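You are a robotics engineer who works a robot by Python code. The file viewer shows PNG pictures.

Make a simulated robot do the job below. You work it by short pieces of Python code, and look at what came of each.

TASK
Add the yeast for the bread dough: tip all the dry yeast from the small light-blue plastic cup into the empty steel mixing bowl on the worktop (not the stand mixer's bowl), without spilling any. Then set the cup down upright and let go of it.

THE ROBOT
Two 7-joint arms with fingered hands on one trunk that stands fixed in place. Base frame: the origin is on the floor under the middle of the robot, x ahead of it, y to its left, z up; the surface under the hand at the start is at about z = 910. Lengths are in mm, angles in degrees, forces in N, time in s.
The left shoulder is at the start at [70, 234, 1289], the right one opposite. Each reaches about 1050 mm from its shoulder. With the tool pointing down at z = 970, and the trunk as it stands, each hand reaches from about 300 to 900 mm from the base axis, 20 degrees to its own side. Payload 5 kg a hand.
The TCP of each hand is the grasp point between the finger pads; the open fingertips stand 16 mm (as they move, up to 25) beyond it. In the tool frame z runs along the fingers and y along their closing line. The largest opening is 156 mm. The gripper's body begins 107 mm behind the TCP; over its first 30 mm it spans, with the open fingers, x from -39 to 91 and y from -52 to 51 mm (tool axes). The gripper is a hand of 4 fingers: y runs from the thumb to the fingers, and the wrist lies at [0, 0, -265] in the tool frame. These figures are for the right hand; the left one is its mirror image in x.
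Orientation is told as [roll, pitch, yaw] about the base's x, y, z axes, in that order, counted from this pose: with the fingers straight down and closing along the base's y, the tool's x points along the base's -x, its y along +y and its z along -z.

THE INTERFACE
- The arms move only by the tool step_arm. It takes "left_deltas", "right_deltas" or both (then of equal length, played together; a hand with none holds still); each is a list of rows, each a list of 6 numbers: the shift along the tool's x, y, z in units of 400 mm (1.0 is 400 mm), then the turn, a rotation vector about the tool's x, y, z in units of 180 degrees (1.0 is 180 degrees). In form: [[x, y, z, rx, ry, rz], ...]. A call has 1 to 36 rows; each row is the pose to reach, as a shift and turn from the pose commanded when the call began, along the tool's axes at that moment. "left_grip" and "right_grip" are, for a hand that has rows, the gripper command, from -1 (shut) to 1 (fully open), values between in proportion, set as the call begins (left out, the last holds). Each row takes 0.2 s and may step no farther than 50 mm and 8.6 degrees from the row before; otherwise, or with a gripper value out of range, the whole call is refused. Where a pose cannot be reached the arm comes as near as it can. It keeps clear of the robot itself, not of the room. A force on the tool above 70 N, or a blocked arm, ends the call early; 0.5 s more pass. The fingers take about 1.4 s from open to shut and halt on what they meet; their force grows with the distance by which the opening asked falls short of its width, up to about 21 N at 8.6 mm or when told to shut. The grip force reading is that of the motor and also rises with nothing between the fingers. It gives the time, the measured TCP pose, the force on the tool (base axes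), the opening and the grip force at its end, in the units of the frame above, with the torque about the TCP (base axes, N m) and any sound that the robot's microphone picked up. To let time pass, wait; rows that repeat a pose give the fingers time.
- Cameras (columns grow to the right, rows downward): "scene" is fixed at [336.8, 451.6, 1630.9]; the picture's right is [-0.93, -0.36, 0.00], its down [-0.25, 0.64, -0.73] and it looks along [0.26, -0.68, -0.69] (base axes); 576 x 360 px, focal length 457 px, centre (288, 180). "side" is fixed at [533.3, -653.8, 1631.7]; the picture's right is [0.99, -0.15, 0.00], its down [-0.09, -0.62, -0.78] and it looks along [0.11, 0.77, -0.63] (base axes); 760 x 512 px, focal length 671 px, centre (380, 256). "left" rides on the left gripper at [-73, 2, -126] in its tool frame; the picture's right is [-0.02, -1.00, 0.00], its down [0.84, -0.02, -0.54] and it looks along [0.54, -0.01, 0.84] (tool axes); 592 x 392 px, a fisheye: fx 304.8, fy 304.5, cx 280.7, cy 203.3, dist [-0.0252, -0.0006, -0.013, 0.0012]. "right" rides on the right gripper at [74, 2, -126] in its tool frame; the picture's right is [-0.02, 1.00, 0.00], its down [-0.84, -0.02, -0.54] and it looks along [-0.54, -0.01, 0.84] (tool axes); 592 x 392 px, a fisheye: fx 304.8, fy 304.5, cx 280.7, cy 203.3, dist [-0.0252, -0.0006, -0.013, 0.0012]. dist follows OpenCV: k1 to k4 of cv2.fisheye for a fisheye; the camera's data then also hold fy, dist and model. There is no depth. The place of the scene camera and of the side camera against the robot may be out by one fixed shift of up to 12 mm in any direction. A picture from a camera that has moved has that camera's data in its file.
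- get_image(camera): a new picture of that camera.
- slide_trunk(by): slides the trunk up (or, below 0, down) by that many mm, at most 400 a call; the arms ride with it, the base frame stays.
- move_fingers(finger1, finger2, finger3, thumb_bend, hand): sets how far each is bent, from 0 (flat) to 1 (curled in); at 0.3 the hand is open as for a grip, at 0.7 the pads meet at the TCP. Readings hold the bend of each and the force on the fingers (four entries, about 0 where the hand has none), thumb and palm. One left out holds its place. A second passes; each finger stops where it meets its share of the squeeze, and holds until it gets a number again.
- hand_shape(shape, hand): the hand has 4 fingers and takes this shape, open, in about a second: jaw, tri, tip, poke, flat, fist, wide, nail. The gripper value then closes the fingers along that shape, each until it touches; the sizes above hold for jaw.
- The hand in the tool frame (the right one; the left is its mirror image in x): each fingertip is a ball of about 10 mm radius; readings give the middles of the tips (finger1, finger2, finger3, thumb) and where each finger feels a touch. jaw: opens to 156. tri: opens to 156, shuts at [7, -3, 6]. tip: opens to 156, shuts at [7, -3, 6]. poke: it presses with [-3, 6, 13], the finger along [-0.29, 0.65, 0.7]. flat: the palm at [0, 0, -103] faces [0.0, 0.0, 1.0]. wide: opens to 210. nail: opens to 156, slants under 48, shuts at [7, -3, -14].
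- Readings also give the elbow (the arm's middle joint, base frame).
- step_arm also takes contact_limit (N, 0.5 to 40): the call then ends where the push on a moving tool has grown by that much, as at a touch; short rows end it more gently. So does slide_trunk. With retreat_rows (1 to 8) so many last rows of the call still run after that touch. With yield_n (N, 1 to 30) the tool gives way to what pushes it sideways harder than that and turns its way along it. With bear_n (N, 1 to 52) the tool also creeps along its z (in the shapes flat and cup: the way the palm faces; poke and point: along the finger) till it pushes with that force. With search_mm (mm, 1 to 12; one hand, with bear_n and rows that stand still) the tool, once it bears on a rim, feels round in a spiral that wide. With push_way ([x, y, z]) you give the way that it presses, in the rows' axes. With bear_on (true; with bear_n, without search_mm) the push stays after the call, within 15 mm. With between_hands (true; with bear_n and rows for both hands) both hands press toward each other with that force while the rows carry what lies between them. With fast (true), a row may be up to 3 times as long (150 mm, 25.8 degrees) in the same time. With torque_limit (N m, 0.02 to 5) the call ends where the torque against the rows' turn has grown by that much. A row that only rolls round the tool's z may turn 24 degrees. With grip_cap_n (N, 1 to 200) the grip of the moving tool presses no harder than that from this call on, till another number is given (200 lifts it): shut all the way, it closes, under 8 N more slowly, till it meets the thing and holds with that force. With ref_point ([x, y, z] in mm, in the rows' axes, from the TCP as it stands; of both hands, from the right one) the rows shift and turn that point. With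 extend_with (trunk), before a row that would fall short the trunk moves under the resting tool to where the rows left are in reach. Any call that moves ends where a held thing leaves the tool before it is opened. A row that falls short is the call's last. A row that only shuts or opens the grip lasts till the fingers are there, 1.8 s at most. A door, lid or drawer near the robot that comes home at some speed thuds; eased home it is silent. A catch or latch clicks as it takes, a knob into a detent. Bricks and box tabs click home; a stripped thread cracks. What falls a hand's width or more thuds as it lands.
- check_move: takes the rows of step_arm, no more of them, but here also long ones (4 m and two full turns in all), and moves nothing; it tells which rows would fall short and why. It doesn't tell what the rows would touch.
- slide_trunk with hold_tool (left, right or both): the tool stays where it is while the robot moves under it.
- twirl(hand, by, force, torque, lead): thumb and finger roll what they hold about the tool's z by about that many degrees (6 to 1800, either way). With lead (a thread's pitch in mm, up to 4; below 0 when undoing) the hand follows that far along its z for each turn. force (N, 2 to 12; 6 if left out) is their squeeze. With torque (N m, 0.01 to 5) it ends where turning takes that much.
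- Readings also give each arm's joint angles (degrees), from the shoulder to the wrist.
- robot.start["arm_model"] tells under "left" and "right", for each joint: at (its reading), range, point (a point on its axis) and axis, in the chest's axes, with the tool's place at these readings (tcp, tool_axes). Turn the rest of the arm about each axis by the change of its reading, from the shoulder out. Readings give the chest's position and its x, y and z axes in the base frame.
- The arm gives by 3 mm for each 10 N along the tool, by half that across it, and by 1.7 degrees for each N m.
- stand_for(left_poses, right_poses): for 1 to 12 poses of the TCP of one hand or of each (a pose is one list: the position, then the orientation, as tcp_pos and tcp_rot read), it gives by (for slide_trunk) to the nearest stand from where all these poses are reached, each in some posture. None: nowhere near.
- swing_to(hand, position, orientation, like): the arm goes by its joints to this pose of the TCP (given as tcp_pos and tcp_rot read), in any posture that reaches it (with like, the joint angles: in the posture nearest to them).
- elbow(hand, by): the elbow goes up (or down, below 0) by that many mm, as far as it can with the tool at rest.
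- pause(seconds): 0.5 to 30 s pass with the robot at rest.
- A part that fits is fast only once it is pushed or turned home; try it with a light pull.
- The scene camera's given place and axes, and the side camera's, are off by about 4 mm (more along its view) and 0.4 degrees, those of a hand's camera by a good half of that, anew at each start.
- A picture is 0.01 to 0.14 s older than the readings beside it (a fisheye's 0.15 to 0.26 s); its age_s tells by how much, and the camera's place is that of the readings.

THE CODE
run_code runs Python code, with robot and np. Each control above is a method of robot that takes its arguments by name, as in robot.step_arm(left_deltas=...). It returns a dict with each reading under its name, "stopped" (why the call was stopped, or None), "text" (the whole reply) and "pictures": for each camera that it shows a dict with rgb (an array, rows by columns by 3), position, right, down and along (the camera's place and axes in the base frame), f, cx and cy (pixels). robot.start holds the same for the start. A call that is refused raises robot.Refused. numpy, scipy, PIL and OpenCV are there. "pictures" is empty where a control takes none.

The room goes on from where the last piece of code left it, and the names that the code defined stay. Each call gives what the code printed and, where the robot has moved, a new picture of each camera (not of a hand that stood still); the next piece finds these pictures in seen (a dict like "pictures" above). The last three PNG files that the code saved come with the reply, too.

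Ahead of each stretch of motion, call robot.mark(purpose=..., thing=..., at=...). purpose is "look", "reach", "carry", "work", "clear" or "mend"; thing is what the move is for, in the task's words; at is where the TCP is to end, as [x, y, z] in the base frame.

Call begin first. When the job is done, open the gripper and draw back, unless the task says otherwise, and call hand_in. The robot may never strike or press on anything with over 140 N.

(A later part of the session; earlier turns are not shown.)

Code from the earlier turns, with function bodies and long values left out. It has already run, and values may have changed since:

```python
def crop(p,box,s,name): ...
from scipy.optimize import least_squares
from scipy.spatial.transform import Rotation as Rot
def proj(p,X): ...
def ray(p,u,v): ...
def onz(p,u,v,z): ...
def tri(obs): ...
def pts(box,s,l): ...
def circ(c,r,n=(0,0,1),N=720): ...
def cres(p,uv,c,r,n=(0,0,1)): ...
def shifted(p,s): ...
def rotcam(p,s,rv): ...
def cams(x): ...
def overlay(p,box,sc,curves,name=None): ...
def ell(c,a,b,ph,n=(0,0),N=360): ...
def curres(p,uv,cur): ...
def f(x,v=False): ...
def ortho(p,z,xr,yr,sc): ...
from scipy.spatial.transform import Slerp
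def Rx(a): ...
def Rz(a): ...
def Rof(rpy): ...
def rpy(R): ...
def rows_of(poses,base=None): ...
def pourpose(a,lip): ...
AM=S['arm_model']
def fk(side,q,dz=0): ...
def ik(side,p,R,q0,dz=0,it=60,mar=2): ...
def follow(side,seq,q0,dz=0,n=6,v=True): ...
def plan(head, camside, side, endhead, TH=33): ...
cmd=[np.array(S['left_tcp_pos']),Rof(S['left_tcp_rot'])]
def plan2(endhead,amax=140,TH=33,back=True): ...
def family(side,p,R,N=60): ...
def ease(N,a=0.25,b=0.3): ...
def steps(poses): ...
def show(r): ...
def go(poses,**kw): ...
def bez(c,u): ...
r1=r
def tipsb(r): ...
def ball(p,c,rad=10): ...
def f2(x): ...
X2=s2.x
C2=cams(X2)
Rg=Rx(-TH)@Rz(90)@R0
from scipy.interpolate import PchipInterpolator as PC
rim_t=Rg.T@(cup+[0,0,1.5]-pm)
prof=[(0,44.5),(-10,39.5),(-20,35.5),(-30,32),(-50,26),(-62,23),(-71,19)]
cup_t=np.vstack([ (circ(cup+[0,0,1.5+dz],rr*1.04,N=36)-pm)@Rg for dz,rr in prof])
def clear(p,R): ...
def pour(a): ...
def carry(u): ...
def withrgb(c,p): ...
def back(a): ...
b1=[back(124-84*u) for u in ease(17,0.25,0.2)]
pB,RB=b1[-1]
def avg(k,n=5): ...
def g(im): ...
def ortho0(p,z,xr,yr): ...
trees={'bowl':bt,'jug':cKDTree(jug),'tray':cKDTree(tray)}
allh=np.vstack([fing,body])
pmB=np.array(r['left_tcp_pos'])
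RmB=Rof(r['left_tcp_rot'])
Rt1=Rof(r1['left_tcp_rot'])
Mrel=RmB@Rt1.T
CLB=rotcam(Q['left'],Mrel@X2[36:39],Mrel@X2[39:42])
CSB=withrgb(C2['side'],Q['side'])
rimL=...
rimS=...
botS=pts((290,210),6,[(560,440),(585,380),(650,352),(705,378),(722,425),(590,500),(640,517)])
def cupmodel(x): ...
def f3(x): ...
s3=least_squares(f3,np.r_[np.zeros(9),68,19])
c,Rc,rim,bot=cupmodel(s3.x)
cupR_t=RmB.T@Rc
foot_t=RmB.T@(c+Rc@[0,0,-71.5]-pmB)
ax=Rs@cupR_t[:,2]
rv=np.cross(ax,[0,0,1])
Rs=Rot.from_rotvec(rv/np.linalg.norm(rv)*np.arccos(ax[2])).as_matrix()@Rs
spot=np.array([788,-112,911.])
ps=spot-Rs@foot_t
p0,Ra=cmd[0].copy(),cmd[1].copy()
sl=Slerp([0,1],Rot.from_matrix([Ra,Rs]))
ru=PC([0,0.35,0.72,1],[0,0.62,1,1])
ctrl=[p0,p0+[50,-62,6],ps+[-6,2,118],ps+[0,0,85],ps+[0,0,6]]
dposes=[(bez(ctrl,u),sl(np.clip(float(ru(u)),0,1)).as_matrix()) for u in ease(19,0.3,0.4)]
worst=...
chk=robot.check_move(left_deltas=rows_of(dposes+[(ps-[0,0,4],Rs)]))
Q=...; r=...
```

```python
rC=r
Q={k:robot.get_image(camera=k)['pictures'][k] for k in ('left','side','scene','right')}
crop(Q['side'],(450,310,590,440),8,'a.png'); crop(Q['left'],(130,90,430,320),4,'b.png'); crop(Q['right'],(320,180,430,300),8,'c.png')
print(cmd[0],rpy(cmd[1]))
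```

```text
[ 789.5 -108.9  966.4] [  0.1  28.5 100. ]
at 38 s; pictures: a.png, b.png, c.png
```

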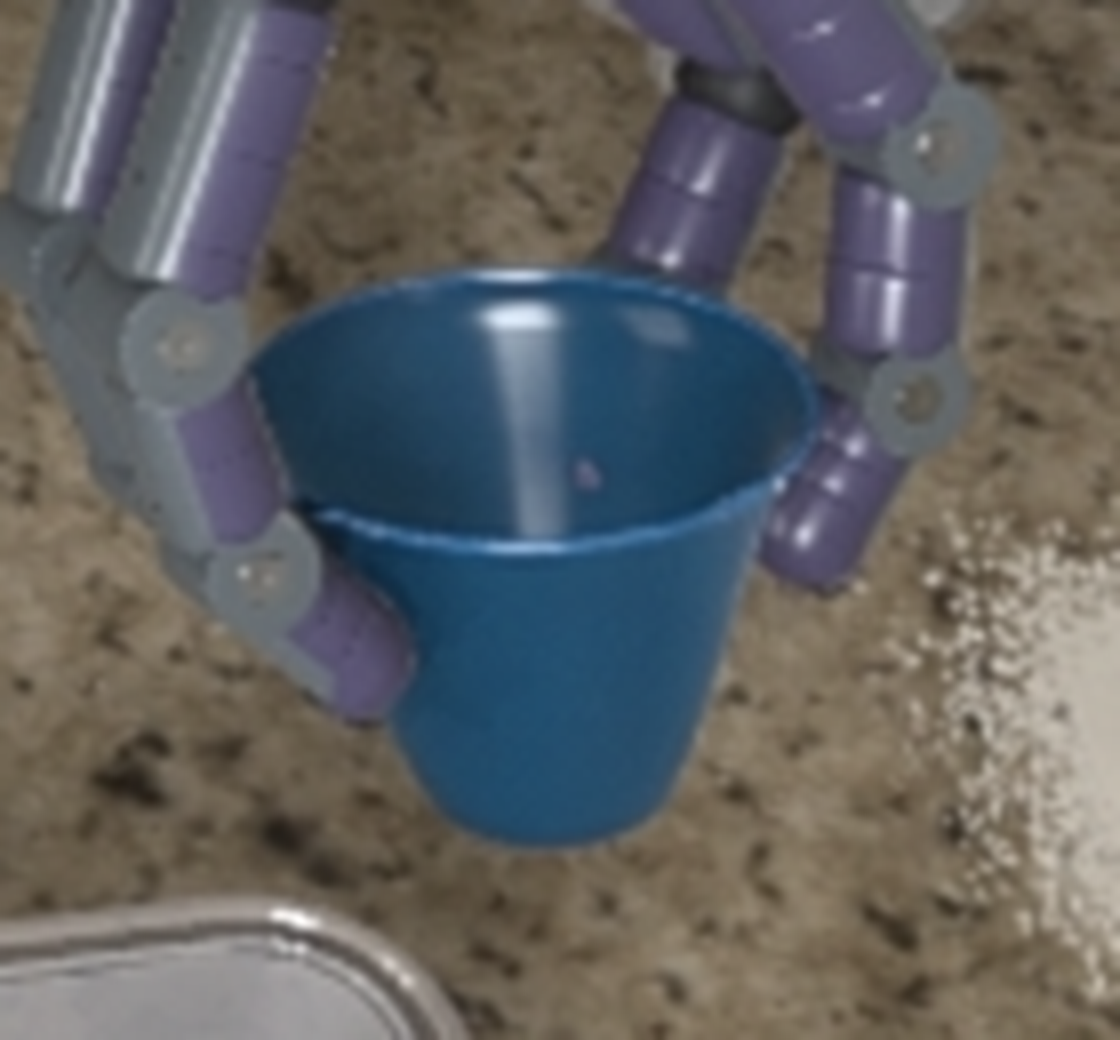

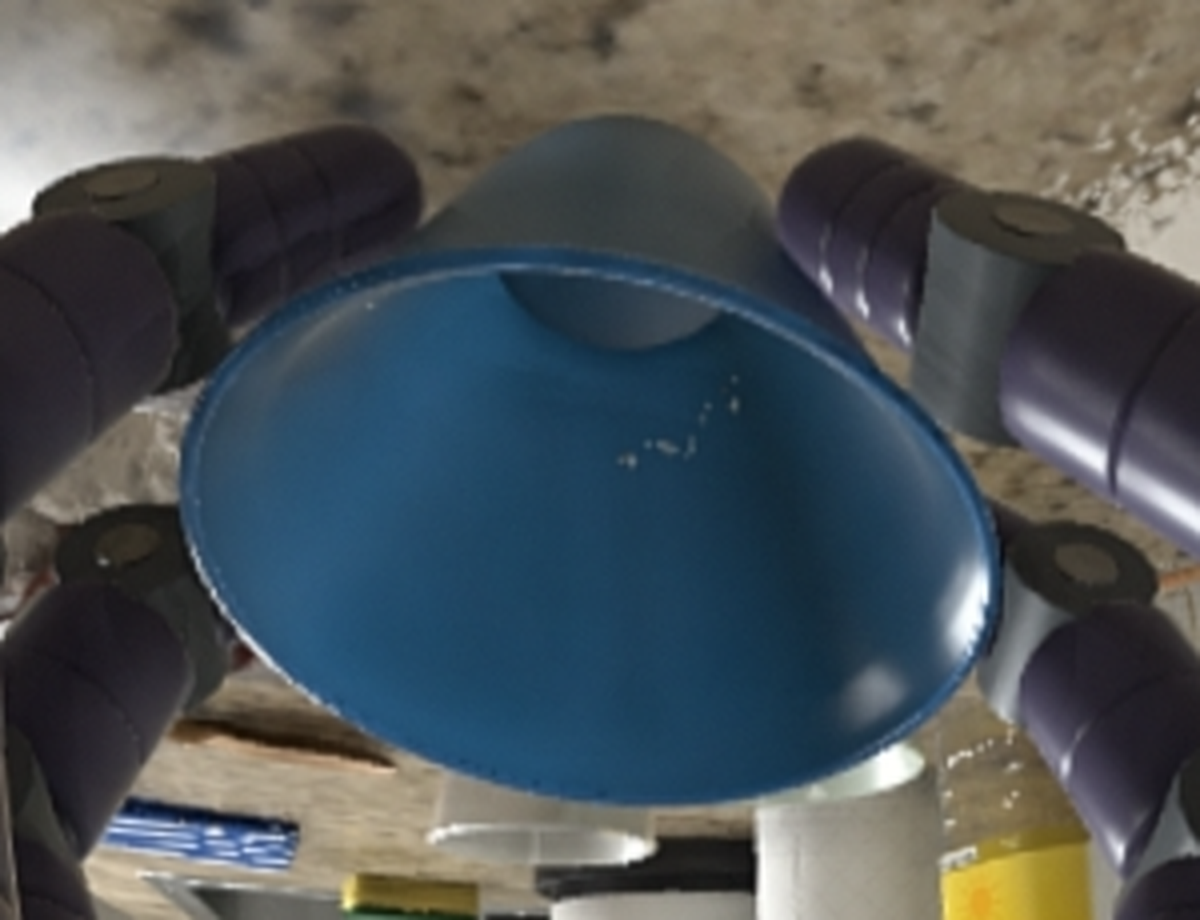

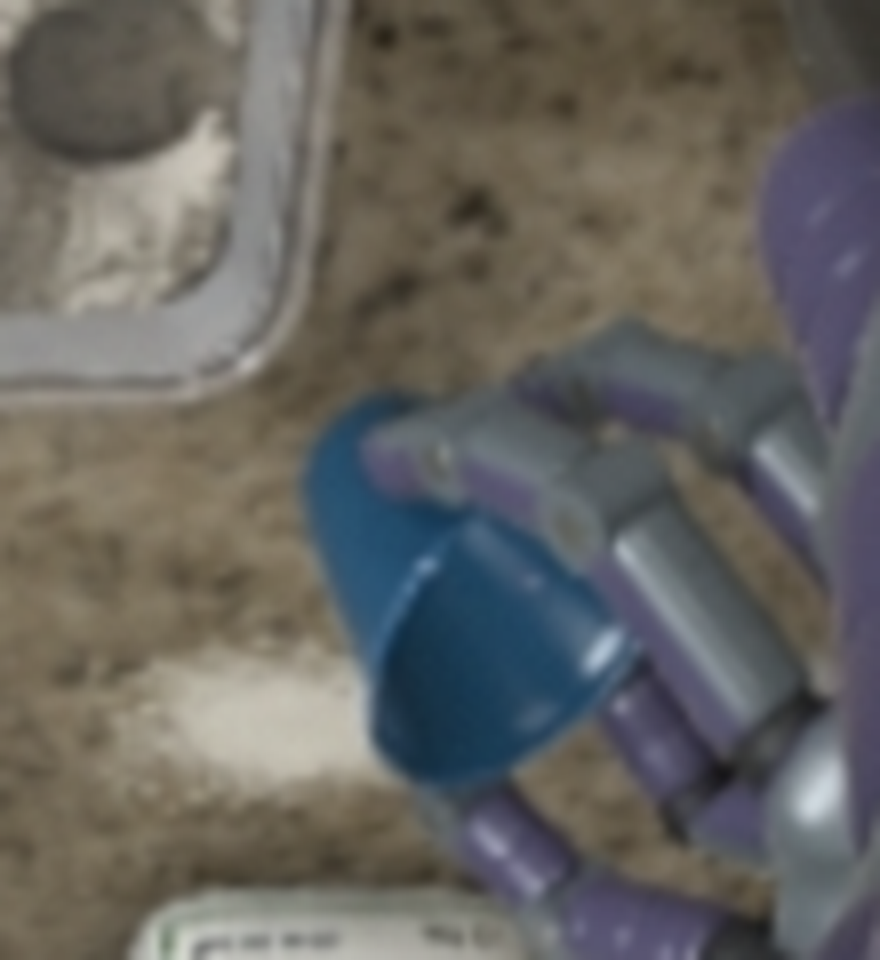

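```python
pmB=np.array(rC['left_tcp_pos']); RmB=Rof(rC['left_tcp_rot']); Mrel=RmB@Rt1.T
CLB=rotcam(Q['left'],Mrel@X2[36:39],Mrel@X2[39:42]); CSB=withrgb(C2['side'],Q['side'])
rimL=pts((130,90),4,[(180,480),(200,390),(280,305),(400,258),(540,244),(680,268),(820,330),(940,425),(1002,560),(980,660),(880,750),(760,795),(640,806),(500,785),(360,727),(240,635),(195,560)])
botL=pts((130,90),4,[(500,275),(550,325),(630,351),(690,335),(722,312)])
footL=pts((130,90),4,[(560,132),(620,114),(680,130)])
rimS=pts((450,310),8,[(262,350),(350,295),(450,270),(560,267),(680,285),(780,335),(823,410),(780,485),(680,535),(540,557),(420,545),(320,518)])
footS=pts((450,310),8,[(450,820),(500,843),(555,850),(620,833)])
def f4(x):
    c,Rc,rim,bot=cupmodel(x); cs=shifted(CSB,x[6:9]); ft=c+ell([0,0,-71.5],x[11]*1.05,x[11]*.95,X2[35])@Rc.T
    return np.r_[curres(CLB,rimL,rim)/.6,curres(cs,rimS,rim)/.4,curres(CLB,botL,bot)/.8,curres(CLB,footL,ft)/.8,curres(cs,footS,ft)/.5,(x[6:9]-s3.x[6:9])/2,(x[9]-68)/2,(x[10]-19.4)/1,(x[11]-20.5)/1]
s4=least_squares(f4,np.r_[0,0,-10,-22,0,-6,0,0,0,68,19,20.5]); print(s4.x,np.std(s4.fun))
c,Rc,rim,bot=cupmodel(s4.x); ft=c+ell([0,0,-71.5],s4.x[11]*1.05,s4.x[11]*.95,X2[35])@Rc.T
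print('axis',Rc[:,2],'tilt',np.degrees(np.arccos(Rc[2,2])),'foot',ft.mean(0),'lowest',ft[:,2].min(),'axis in tool',RmB.T@Rc[:,2],'rim in tool',RmB.T@(c-pmB))
overlay(CLB,(130,90,430,320),4,[rim,bot,ft],'a.png'); overlay(shifted(CSB,s4.x[6:9]),(450,310,590,440),8,[rim,ft],'b.png')
```

```text
[ -1.05   4.14 -13.91 -21.44  -5.44 -11.41  -1.48   1.91  -1.35  67.01  19.22  19.51] 0.8737897495981919
axis [-0.11  0.3   0.95] tilt 18.612382801407502 foot [ 793.38 -128.73  925.49] lowest 919.188457071341 axis in tool [ 0.18  0.06 -0.98] rim in tool [ 10.76   3.54 -24.69]
at 38 s; pictures: a.png, b.png
```

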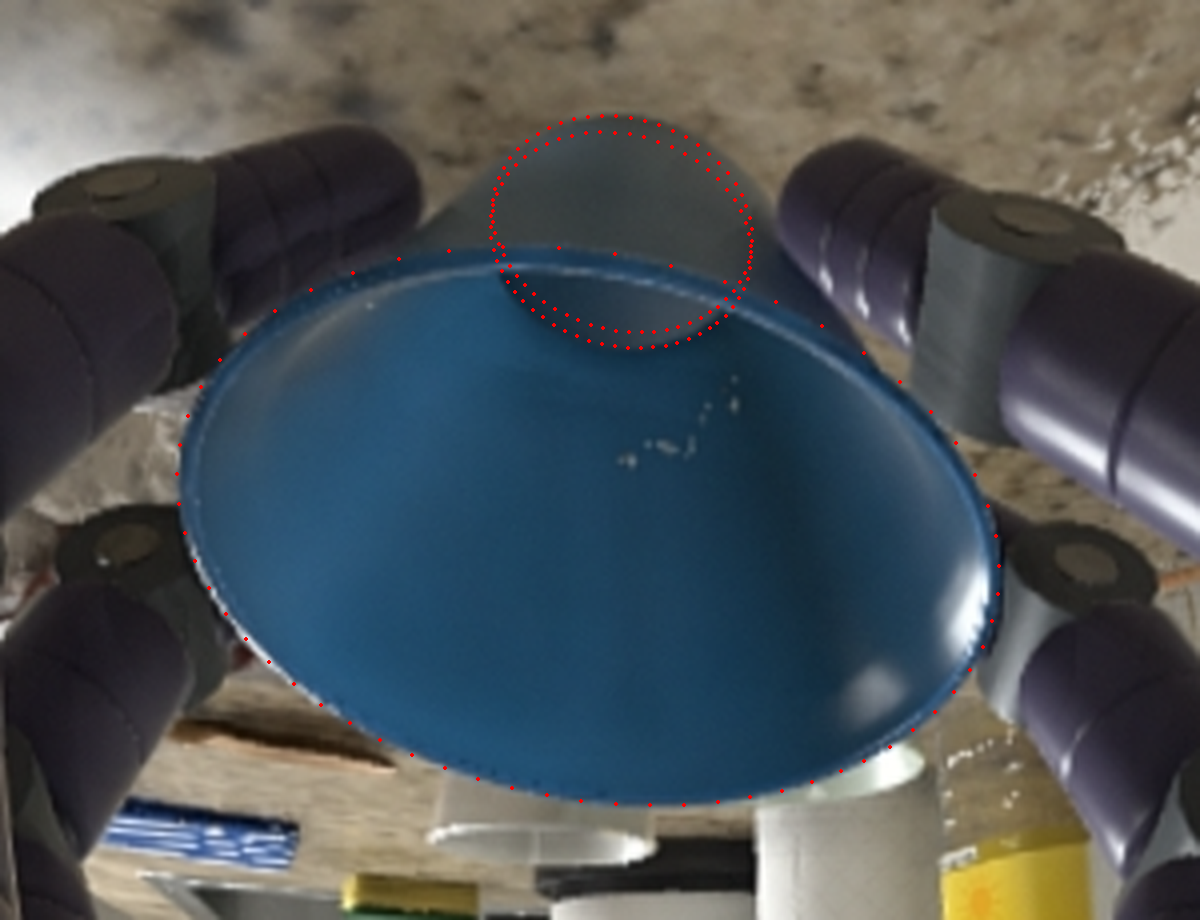

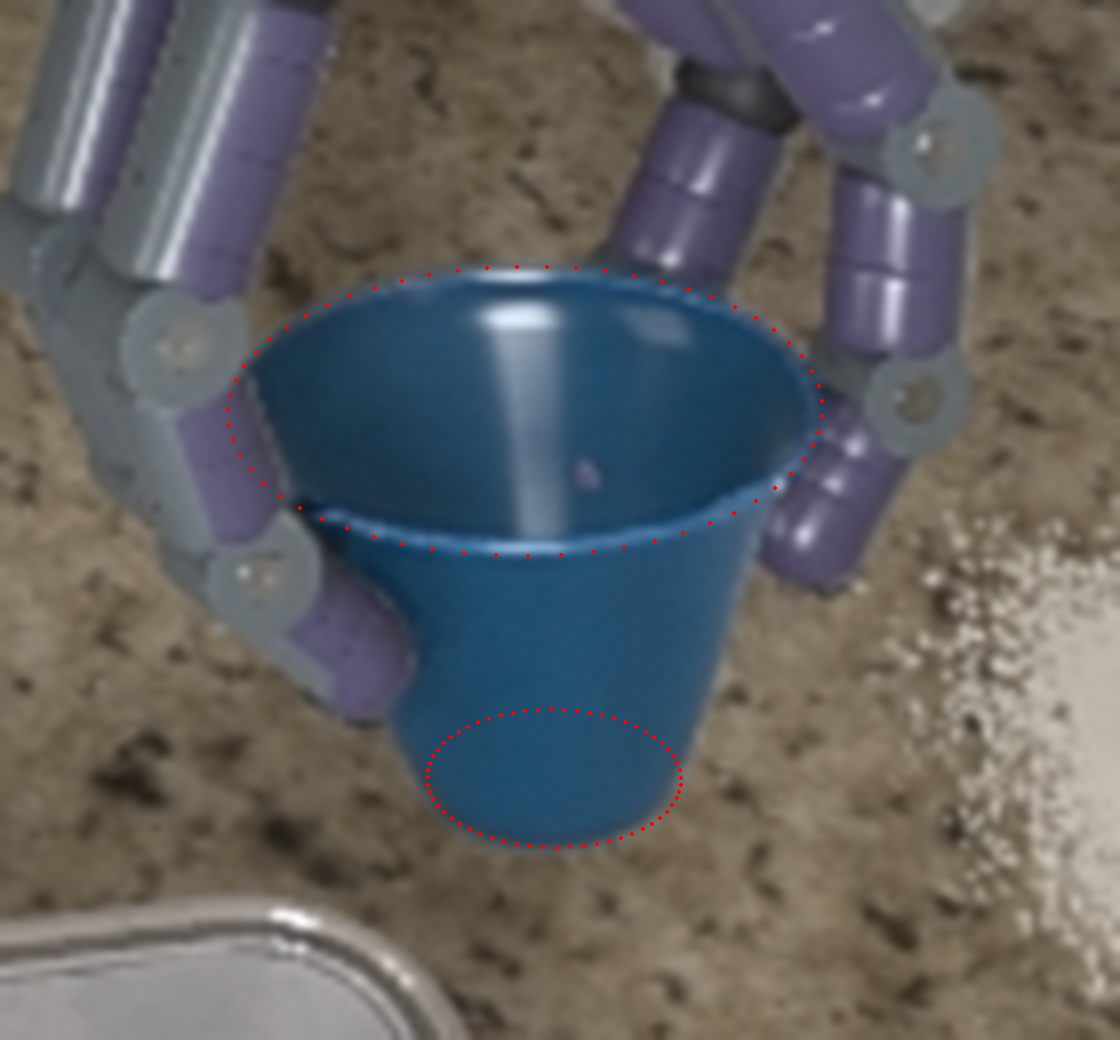

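```python
cupR_t=RmB.T@Rc; foot_t=RmB.T@(ft.mean(0)-pmB)
cup_t=np.vstack([(c+circ([0,0,dz],rr*1.04,N=36)@Rc.T-pmB)@RmB for dz,rr in prof])
ax=Rc[:,2]; rv=np.cross(ax,[0,0,1]); Ru=Rot.from_rotvec(rv/np.linalg.norm(rv)*np.arccos(ax[2])).as_matrix()@RmB
res=[]
for x in range(750,800,5):
  for y in range(-125,-60,5):
    for yw in range(-10,31,10):
        R=Rz(yw)@Ru; p=np.array([x,y,911])-R@foot_t
        pts_=p+np.vstack([allh,cup_t])@R.T
        cl=[t.query(pts_)[0].min() for t in trees.values()]
        reach=np.linalg.norm(p-265*R[:,2]-[70,234,1290])
        if reach<762: res.append((min(cl),x,y,yw,*cl,reach))
res=np.array(sorted(res,reverse=True)); print(np.round(res[:8])); print(np.round(res[res[:,3]==0][:6]))
m=AM['left']['point']; print(np.linalg.norm(np.subtract(m[3],m[1])),np.linalg.norm(np.subtract(m[5],m[3])))
```

```text
[[ 25. 765. -70.  30.  27.  25.  28. 723.]
 [ 24. 765. -75.  30.  31.  28.  24. 725.]
 [ 24. 760. -75.  30.  28.  32.  24. 720.]
 [ 24. 755. -75.  30.  25.  35.  24. 715.]
 [ 24. 770. -80.  20.  25.  24.  26. 739.]
 [ 24. 760. -70.  30.  24.  28.  28. 718.]
 [ 23. 770. -75.  30.  34.  23.  24. 729.]
 [ 22. 775. -85.  20.  32.  23.  22. 745.]]
[[  21.  765. -105.    0.   21.   38.   22.  760.]
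 [  19.  760. -110.    0.   21.   45.   19.  758.]
 [  18.  755. -110.    0.   18.   48.   19.  753.]
 [  17.  770.  -95.    0.   17.   27.   28.  761.]
 [  17.  760. -105.    0.   17.   41.   22.  756.]
 [  17.  765. -100.    0.   17.   34.   25.  759.]]
352.8936525357179 424.1416037127223
at 38 s; pictures: none, as the robot has not moved
```

```python
Rs=Rz(12)@Ru; spot=np.array([770,-92,912.5]); f0=cmd[0]+cmd[1]@foot_t
sl=Slerp([0,1],Rot.from_matrix([cmd[1],Rs])); ru=PC([0,0.4,0.85,1],[0,0.55,1,1])
ctrl=[f0,f0+[-8,14,2],spot+[0,0,20],spot]
mposes=[]
for u in ease(10,0.3,0.55):
    R=sl(np.clip(float(ru(u)),0,1)).as_matrix(); mposes.append((bez(ctrl,u)-R@foot_t,R))
for p,R in mposes:
    pp=p+np.vstack([allh,cup_t])@R.T; print(np.round(p,1),np.round([t.query(pp)[0].min() for t in trees.values()]),'low %.1f'%pp[:,2].min())
print(steps(mposes),rpy(Rs)); chk=robot.check_move(left_deltas=rows_of(mposes)); print(chk['text'])
if 'every row is in reach' in chk['text']:
    robot.mark(purpose='mend',thing='right the light-blue cup, which slid in the fingers, and set it on the worktop',at=list(mposes[-1][0]))
    r=go(mposes); rD=r
    print('foot',np.array(r['left_tcp_pos'])+Rof(r['left_tcp_rot'])@foot_t)
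    Q={k:robot.get_image(camera=k)['pictures'][k] for k in ('left','side','scene','right')}
    crop(Q['side'],(430,300,570,430),8,'a.png'); crop(Q['left'],(130,90,430,320),4,'b.png')
```

```text
[ 788.7 -108.   967. ] [33. 30. 24.] low 920.2
[ 786.2 -105.4  968.6] [34. 30. 26.] low 921.9
[ 782.6 -101.1  970.4] [34. 26. 28.] low 923.9
[778.7 -96.5 971.4] [31. 23. 30.] low 925.3
[775.2 -92.6 971.2] [31. 23. 30.] low 925.7
[772.6 -89.6 969.4] [30. 23. 30.] low 924.4
[770.8 -87.3 966. ] [28. 24. 29.] low 921.3
[769.8 -85.8 962. ] [26. 24. 27.] low 917.4
[769.5 -85.4 958.8] [25. 25. 24.] low 914.2
[769.5 -85.4 957.6] [25. 25. 23.] low 913.0
(np.float64(6.1684640114213325), np.float64(4.205019191946869)) [  3.22  10.12 113.05]
every row is in reach
left fingertips at the last pose, as now bent (base frame): [[733.0, -78.0, 951.0], [741.0, -121.0, 958.0], [814.0, -91.0, 955.0], [786.0, -55.0, 947.0]]
clock: 40.1
left_tcp_pos: [770.5, -85.1, 958.2]
left_tcp_rot: [3.4, 10.3, 113.1]
left_force: [0.0, -0.1, 0.6]
left_torque: [0.0, 0.02, -0.02]
left_width: 49.5
left_grasp_force: 6.0
left_shape: jaw
left_bend: [0.6, 0.55, 0.54, 0.59]
left_finger forces: [3.5, 3.2, 4.7, 0.0, 2.9, 0.0]
left_fingertips: [[-21.5, 30.2, 4.4], [22.0, 38.5, 5.8], [22.0, -39.4, 4.1], [-22.0, -27.5, 5.1]]
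left_touch: [[-16.3, 25.1, 4.1], [19.1, 33.3, 2.5], [20.4, -34.2, 2.7], [-15.8, -22.8, 3.7]]
left_joint angles: [87.2, 0.9, -101.9, 31.6, -72.0, 75.4, 51.3]
left_elbow: [419.3, 207.7, 1262.1]
right_tcp_pos: [493.2, -290.4, 1239.8]
right_tcp_rot: [0.0, 0.0, -0.1]
right_force: [-0.4, 0.2, 0.0]
right_torque: [0.02, -0.03, -0.01]
right_width: 156.0
right_grasp_force: 0.1
right_shape: jaw
right_bend: [0.3, 0.3, 0.3, 0.3]
right_finger forces: [0.1, 0.0, 0.0, 0.1, 0.1, 0.1]
right_fingertips: [[22.1, 86.0, 5.5], [-21.9, 86.9, 6.9], [-21.9, -86.4, 6.3], [21.8, -87.1, 6.5]]
right_joint angles: [-5.7, 128.9, 16.6, 107.7, -50.6, 85.9, 114.2]
right_elbow: [126.5, -500.6, 1513.0]
left joints allow a turn about the tool's z of: [220.0, -120.0]
trunk travel left (down, up): [-675.0, 265.0]
chest position: [0.2, -0.4, 1289.8]
chest axes: [[1.0, 0.0, -0.0002], [0.0, 1.0, 0.0], [0.0002, 0.0, 1.0]]
foot [770.95 -91.87 913.08]
at 41 s; pictures: scene, left, side, a.png, b.png
```

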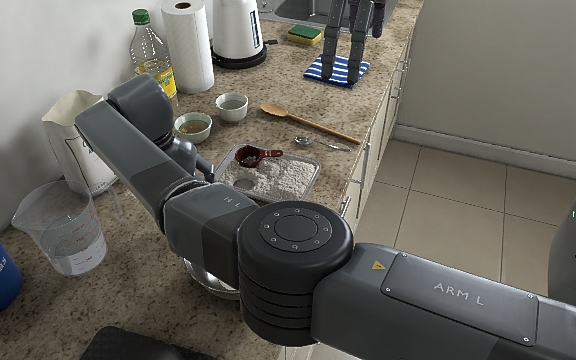

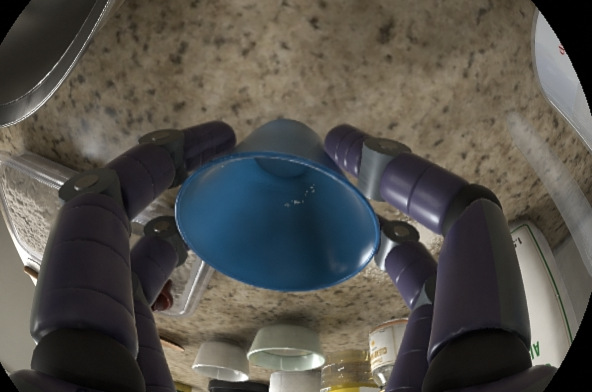

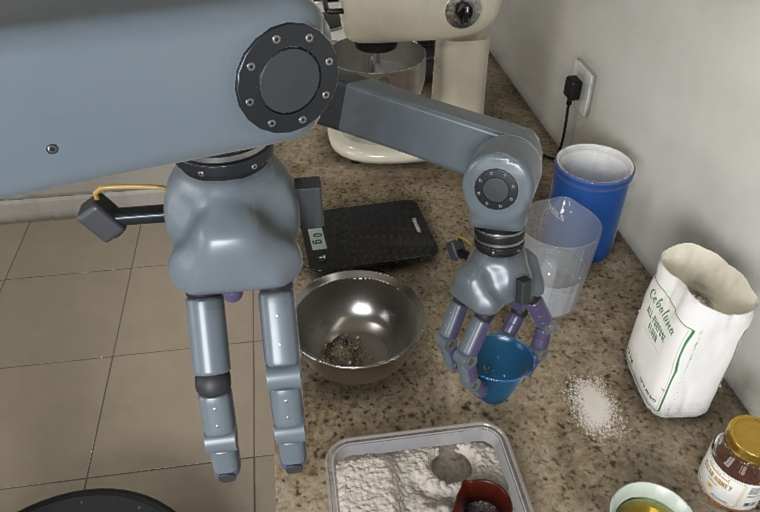

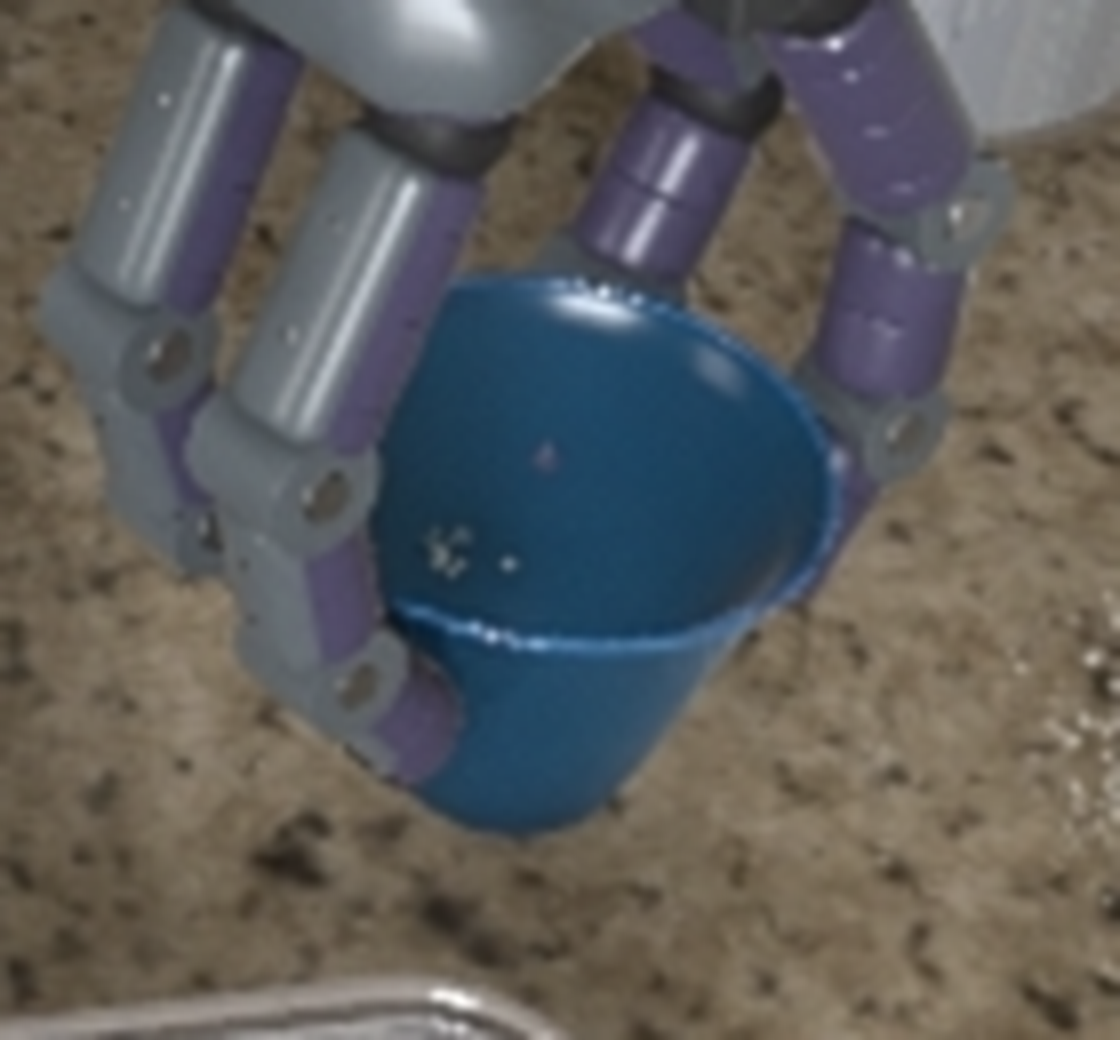

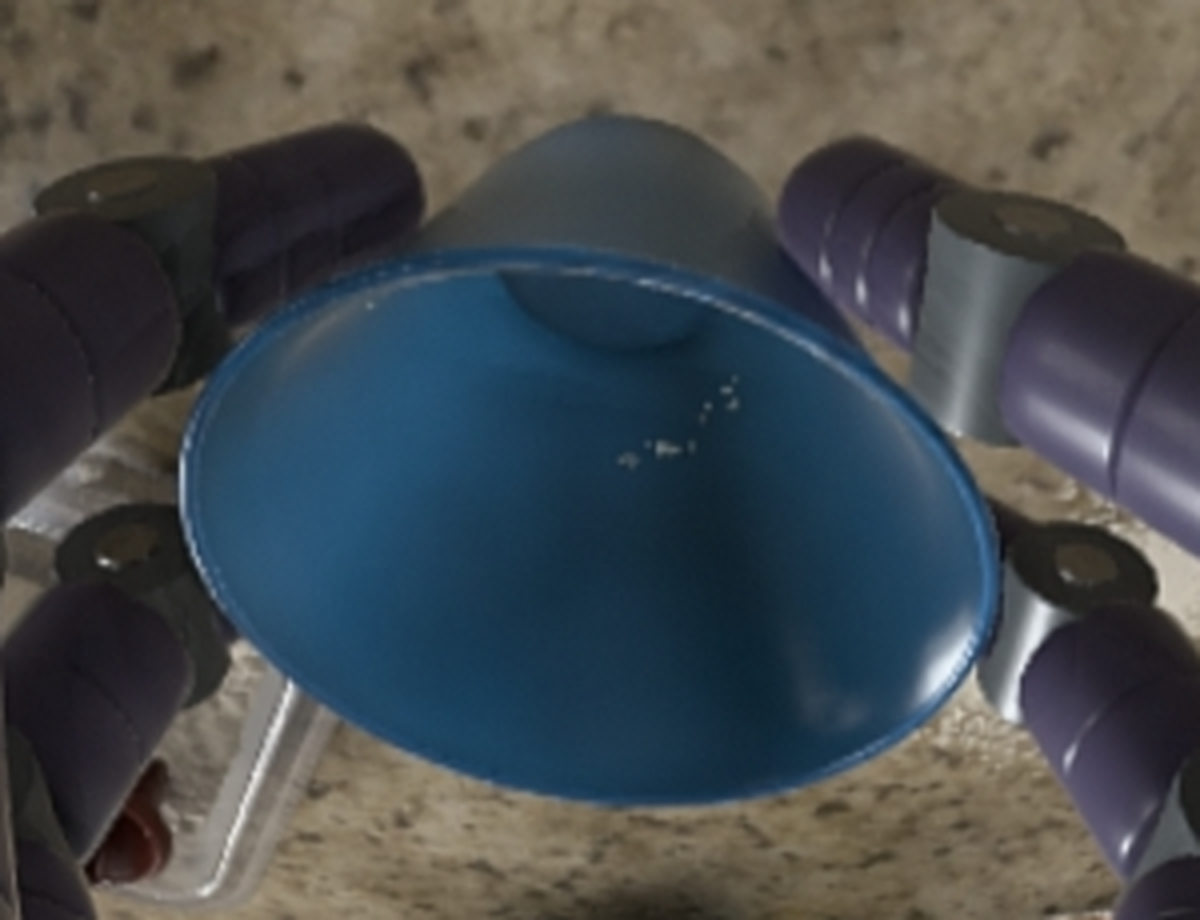

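```python
pend=np.array([715,-55,1125.])
robot.mark(purpose='clear',thing='let go of the light-blue cup',at=list(pend))
q=(cmd[0]-[0,0,1.5],cmd[1])
r=go([q,q,q],left_grip=2*110/156-1); print(tipsb(r))
Q={k:robot.get_image(camera=k)['pictures'][k] for k in ('left','side')}
crop(Q['side'],(420,290,580,440),7,'a.png'); crop(Q['left'],(100,70,460,330),3,'b.png')
```

```text
clock: 41.7
left_tcp_pos: [769.8, -85.6, 957.5]
left_tcp_rot: [3.4, 10.3, 113.1]
left_force: [0.2, -0.3, -0.4]
left_mean force: [0.11, 0.12, 0.07]
left_torque: [-0.02, 0.04, -0.01]
left_width: 83.7
left_grasp_force: 0.0
left_shape: jaw
left_bend: [0.5, 0.47, 0.46, 0.5]
left_finger forces: [0.1, 0.0, 0.0, 0.0, 0.0, 0.0]
left_fingertips: [[-22.8, 48.5, 7.0], [21.9, 55.3, 7.1], [22.1, -56.6, 5.7], [-22.0, -48.3, 5.7]]
left_joint angles: [87.1, 0.8, -101.9, 31.4, -72.0, 75.3, 51.2]
left_elbow: [422.1, 206.8, 1264.9]
right_tcp_pos: [493.2, -290.5, 1239.8]
right_tcp_rot: [0.0, 0.0, -0.1]
right_force: [0.4, 0.3, 0.3]
right_mean force: [-0.23, 0.49, 0.03]
right_torque: [-0.02, 0.01, 0.04]
right_width: 156.0
right_grasp_force: 0.0
right_shape: jaw
right_bend: [0.3, 0.3, 0.3, 0.3]
right_finger forces: [0.0, 0.0, 0.0, 0.1, 0.1, 0.0]
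right_fingertips: [[22.1, 86.0, 5.5], [-21.9, 86.9, 6.9], [-21.9, -86.4, 6.3], [21.8, -87.1, 6.5]]
right_joint angles: [-5.7, 128.9, 16.6, 107.7, -50.6, 85.9, 114.2]
right_elbow: [126.5, -500.6, 1513.0]
left joints allow a turn about the tool's z of: [220.0, -120.0]
trunk travel left (down, up): [-675.0, 265.0]
chest position: [0.2, -0.5, 1289.8]
chest axes: [[1.0, 0.0, -0.0002], [0.0, 1.0, 0.0002], [0.0002, -0.0002, 1.0]]
[[ 716.37  -84.8   949.38]
 [ 727.36 -127.87  957.67]
 [ 830.62  -85.05  952.55]
 [ 805.95  -48.31  945.15]]
at 42 s; pictures: scene, left, side, a.png, b.png
```

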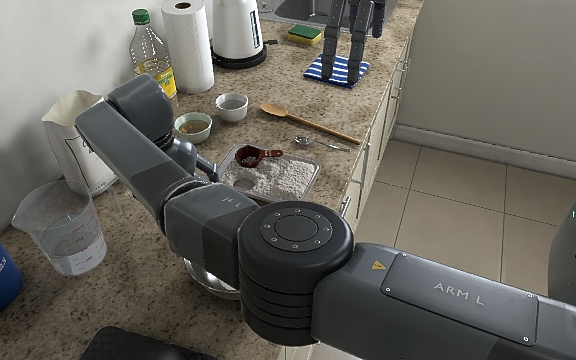

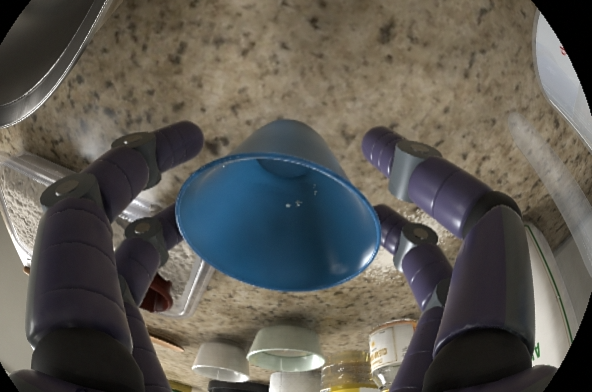

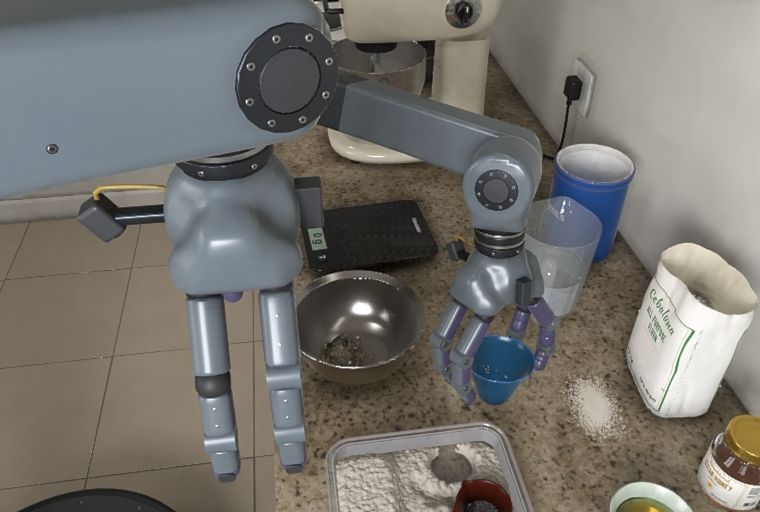

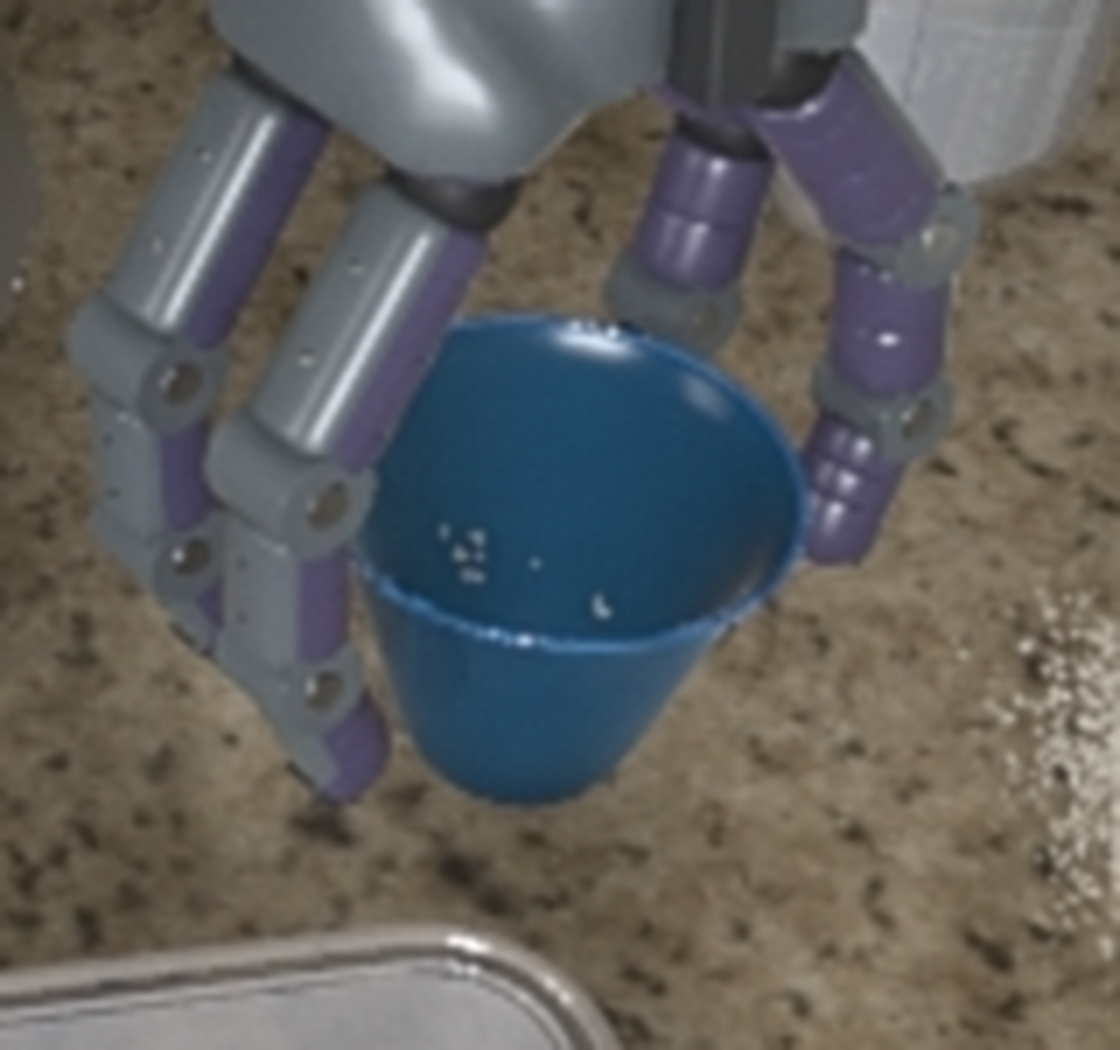

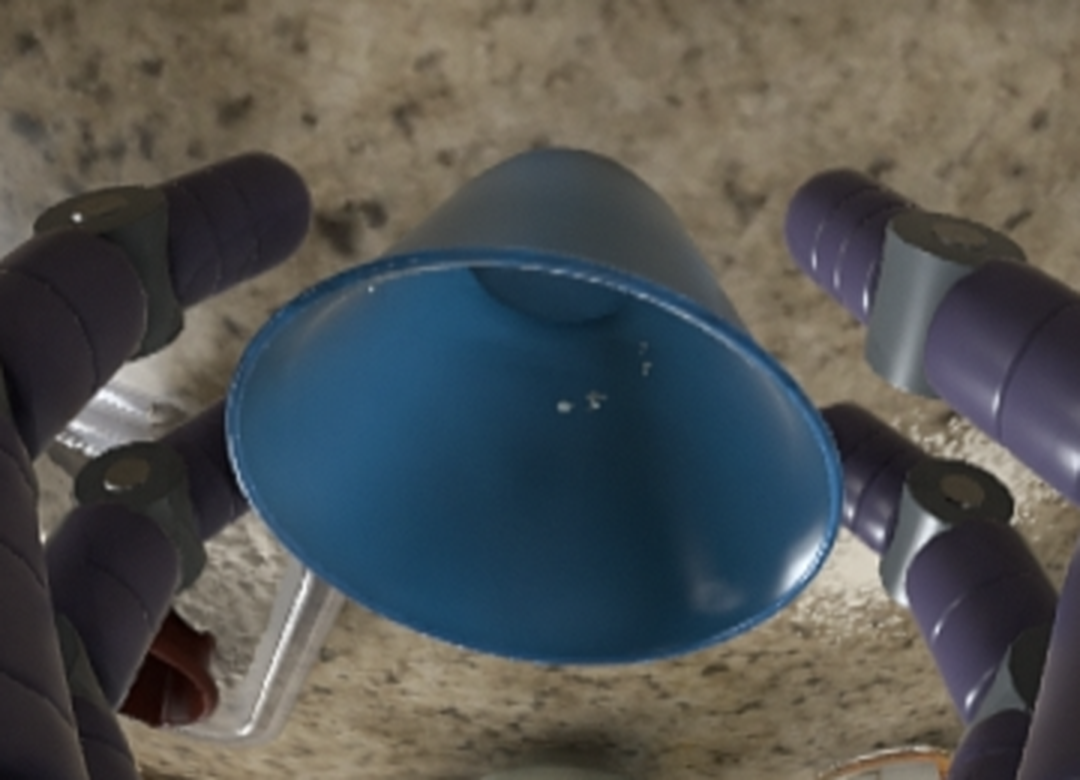

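```python
g_=robot.get_image(camera='left'); print(g_['text'])
crop(g_['pictures']['left'],(100,70,460,330),3,'b.png')
```

```text
taken
at 42 s; pictures: b.png
```

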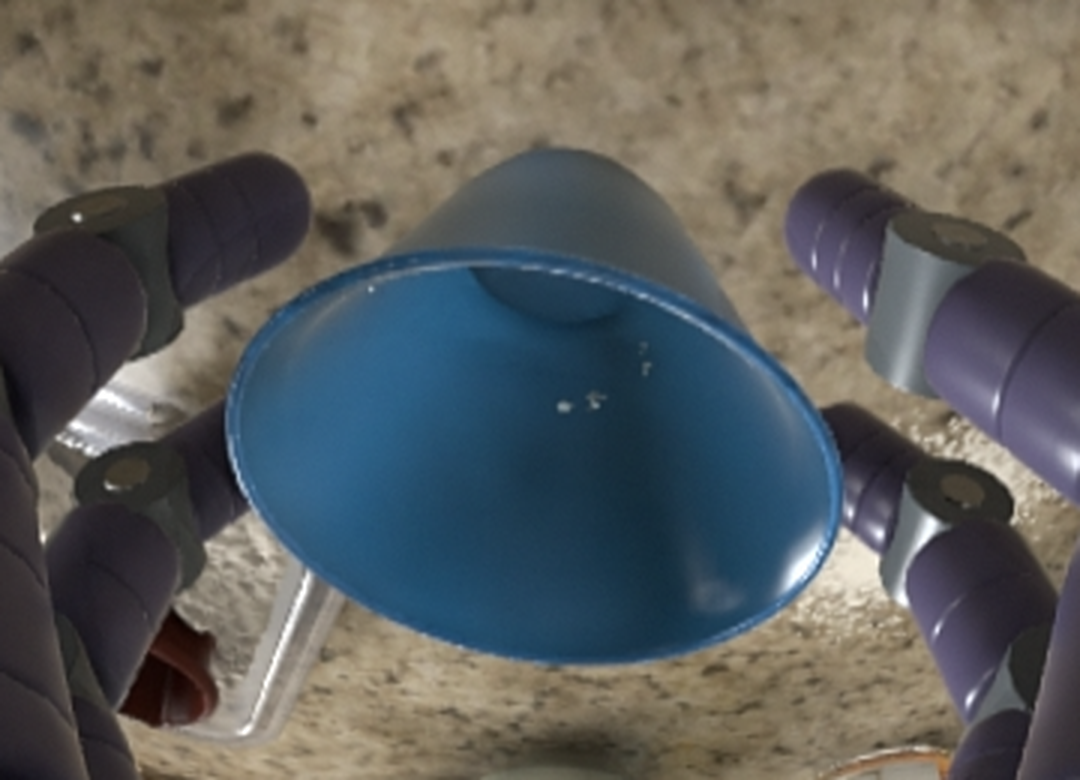

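```python
r=go([tuple(cmd)],left_grip=2*122/156-1,grip_cap_n=200); T=tipsb(r); print(T,np.linalg.norm(T[:,:2]-[770.5,-92],axis=1))
```

```text
clock: 47.0
left_tcp_pos: [769.8, -85.6, 957.5]
left_tcp_rot: [3.4, 10.3, 113.1]
left_force: [-1.0, -0.9, 0.1]
left_mean force: [0.0, -0.02, -0.03]
left_torque: [0.01, 0.03, -0.04]
left_width: 117.5
left_grasp_force: 0.1
left_shape: jaw
left_bend: [0.39, 0.39, 0.39, 0.41]
left_finger forces: [0.0, 0.0, 0.0, 0.0, 0.0, 0.1]
left_fingertips: [[-21.9, 69.9, 5.5], [22.4, 69.5, 6.3], [21.8, -70.5, 7.1], [-22.0, -69.7, 6.2]]
left_joint angles: [87.1, 0.8, -101.9, 31.4, -72.0, 75.3, 51.2]
left_elbow: [422.1, 206.8, 1264.9]
right_tcp_pos: [493.2, -290.5, 1239.8]
right_tcp_rot: [0.0, 0.0, -0.1]
right_force: [-0.5, 0.2, -0.3]
right_mean force: [-0.07, -0.06, -0.04]
right_torque: [0.01, -0.02, 0.04]
right_width: 156.0
right_grasp_force: 0.0
right_shape: jaw
right_bend: [0.3, 0.3, 0.3, 0.3]
right_finger forces: [0.0, 0.0, 0.0, 0.1, 0.0, 0.0]
right_fingertips: [[22.1, 86.0, 5.5], [-21.9, 86.9, 6.9], [-21.9, -86.4, 6.3], [21.8, -87.1, 6.5]]
right_joint angles: [-5.7, 128.9, 16.6, 107.7, -50.6, 85.9, 114.2]
right_elbow: [126.5, -500.6, 1513.0]
left joints allow a turn about the tool's z of: [220.0, -120.0]
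trunk travel left (down, up): [-675.0, 265.0]
chest position: [0.2, -0.5, 1289.8]
chest axes: [[1.0, 0.0, -0.0002], [0.0, 1.0, 0.0002], [0.0002, -0.0002, 1.0]]
[[ 696.96  -93.51  952.26]
 [ 714.44 -133.59  959.37]
 [ 843.35  -79.74  950.31]
 [ 825.69  -40.23  943.41]] [73.56 69.81 73.88 75.67]
at 47 s; pictures: scene, left, side
```

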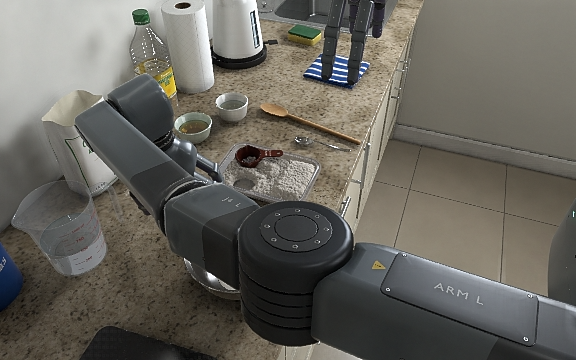

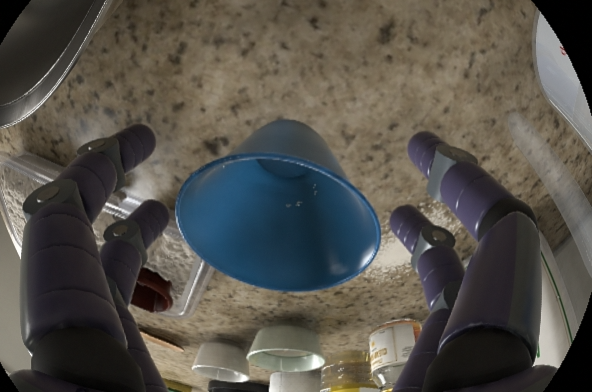

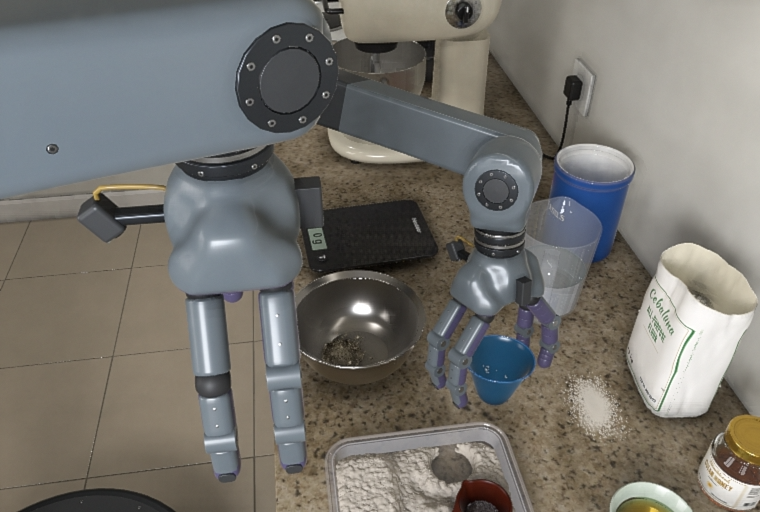

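```python
p0=cmd[0].copy(); ctrl=[p0,p0+[0,0,80],p0+[0,0,125],pend]
uposes=[(bez(ctrl,u),cmd[1]) for u in ease(10,0.35,0.35)]
for p,R in uposes[:5]: print(np.round(p))
chk=robot.check_move(left_deltas=rows_of(uposes)); print(steps(uposes),chk['text'])
if 'every row is in reach' in chk['text']:
    robot.mark(purpose='clear',thing='draw back from the light-blue cup',at=list(pend))
    r=go(uposes)
    Q={k:avg(k,3) for k in ('left','side','right','scene')}
    crop(Q['side'],(270,240,570,512),4,'a.png'); crop(Q['left'],(0,0,592,392),2,'b.png'); crop(Q['right'],(230,70,470,310),5,'c.png')
```

```text
[769. -85. 963.]
[769. -85. 982.]
[ 769.  -85. 1007.]
[ 767.  -84. 1032.]
[ 763.  -82. 1054.]
(np.float64(25.001203677420197), np.float64(0.0)) every row is in reach
left fingertips at the last pose, as now bent (base frame): [[642.0, -62.0, 1120.0], [659.0, -102.0, 1127.0], [788.0, -48.0, 1118.0], [771.0, -8.0, 1111.0]]
clock: 49.2
left_tcp_pos: [715.6, -55.0, 1126.8]
left_tcp_rot: [3.1, 10.3, 113.1]
left_force: [0.7, 0.5, -0.9]
left_torque: [-0.02, 0.03, -0.01]
left_width: 117.6
left_grasp_force: 0.1
left_shape: jaw
left_bend: [0.39, 0.39, 0.39, 0.41]
left_finger forces: [0.1, 0.0, 0.0, 0.0, 0.1, 0.1]
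left_fingertips: [[-21.9, 69.9, 5.5], [22.4, 69.5, 6.3], [21.8, -70.5, 7.1], [-22.0, -69.7, 6.2]]
left_joint angles: [101.1, 15.3, -97.2, 56.0, -71.1, 84.7, 62.8]
left_elbow: [414.3, 296.1, 1352.8]
right_tcp_pos: [493.0, -290.4, 1239.9]
right_tcp_rot: [0.0, 0.0, -0.1]
right_force: [-0.4, -0.1, 0.4]
right_torque: [0.0, 0.01, -0.03]
right_width: 156.0
right_grasp_force: 0.0
right_shape: jaw
right_bend: [0.3, 0.3, 0.3, 0.3]
right_finger forces: [0.0, 0.1, 0.1, 0.0, 0.0, 0.0]
right_fingertips: [[22.1, 86.0, 5.5], [-21.9, 86.9, 6.9], [-21.9, -86.4, 6.3], [21.8, -87.1, 6.5]]
right_joint angles: [-5.8, 128.9, 16.6, 107.7, -50.6, 85.9, 114.2]
right_elbow: [126.5, -500.6, 1513.0]
left joints allow a turn about the tool's z of: [230.0, -110.0]
trunk travel left (down, up): [-675.0, 265.0]
chest position: [-0.0, -0.4, 1289.8]
chest axes: [[1.0, -0.0001, 0.0], [0.0001, 1.0, 0.0001], [0.0, -0.0001, 1.0]]
at 49 s; pictures: scene, left, side, a.png, b.png, c.png
```

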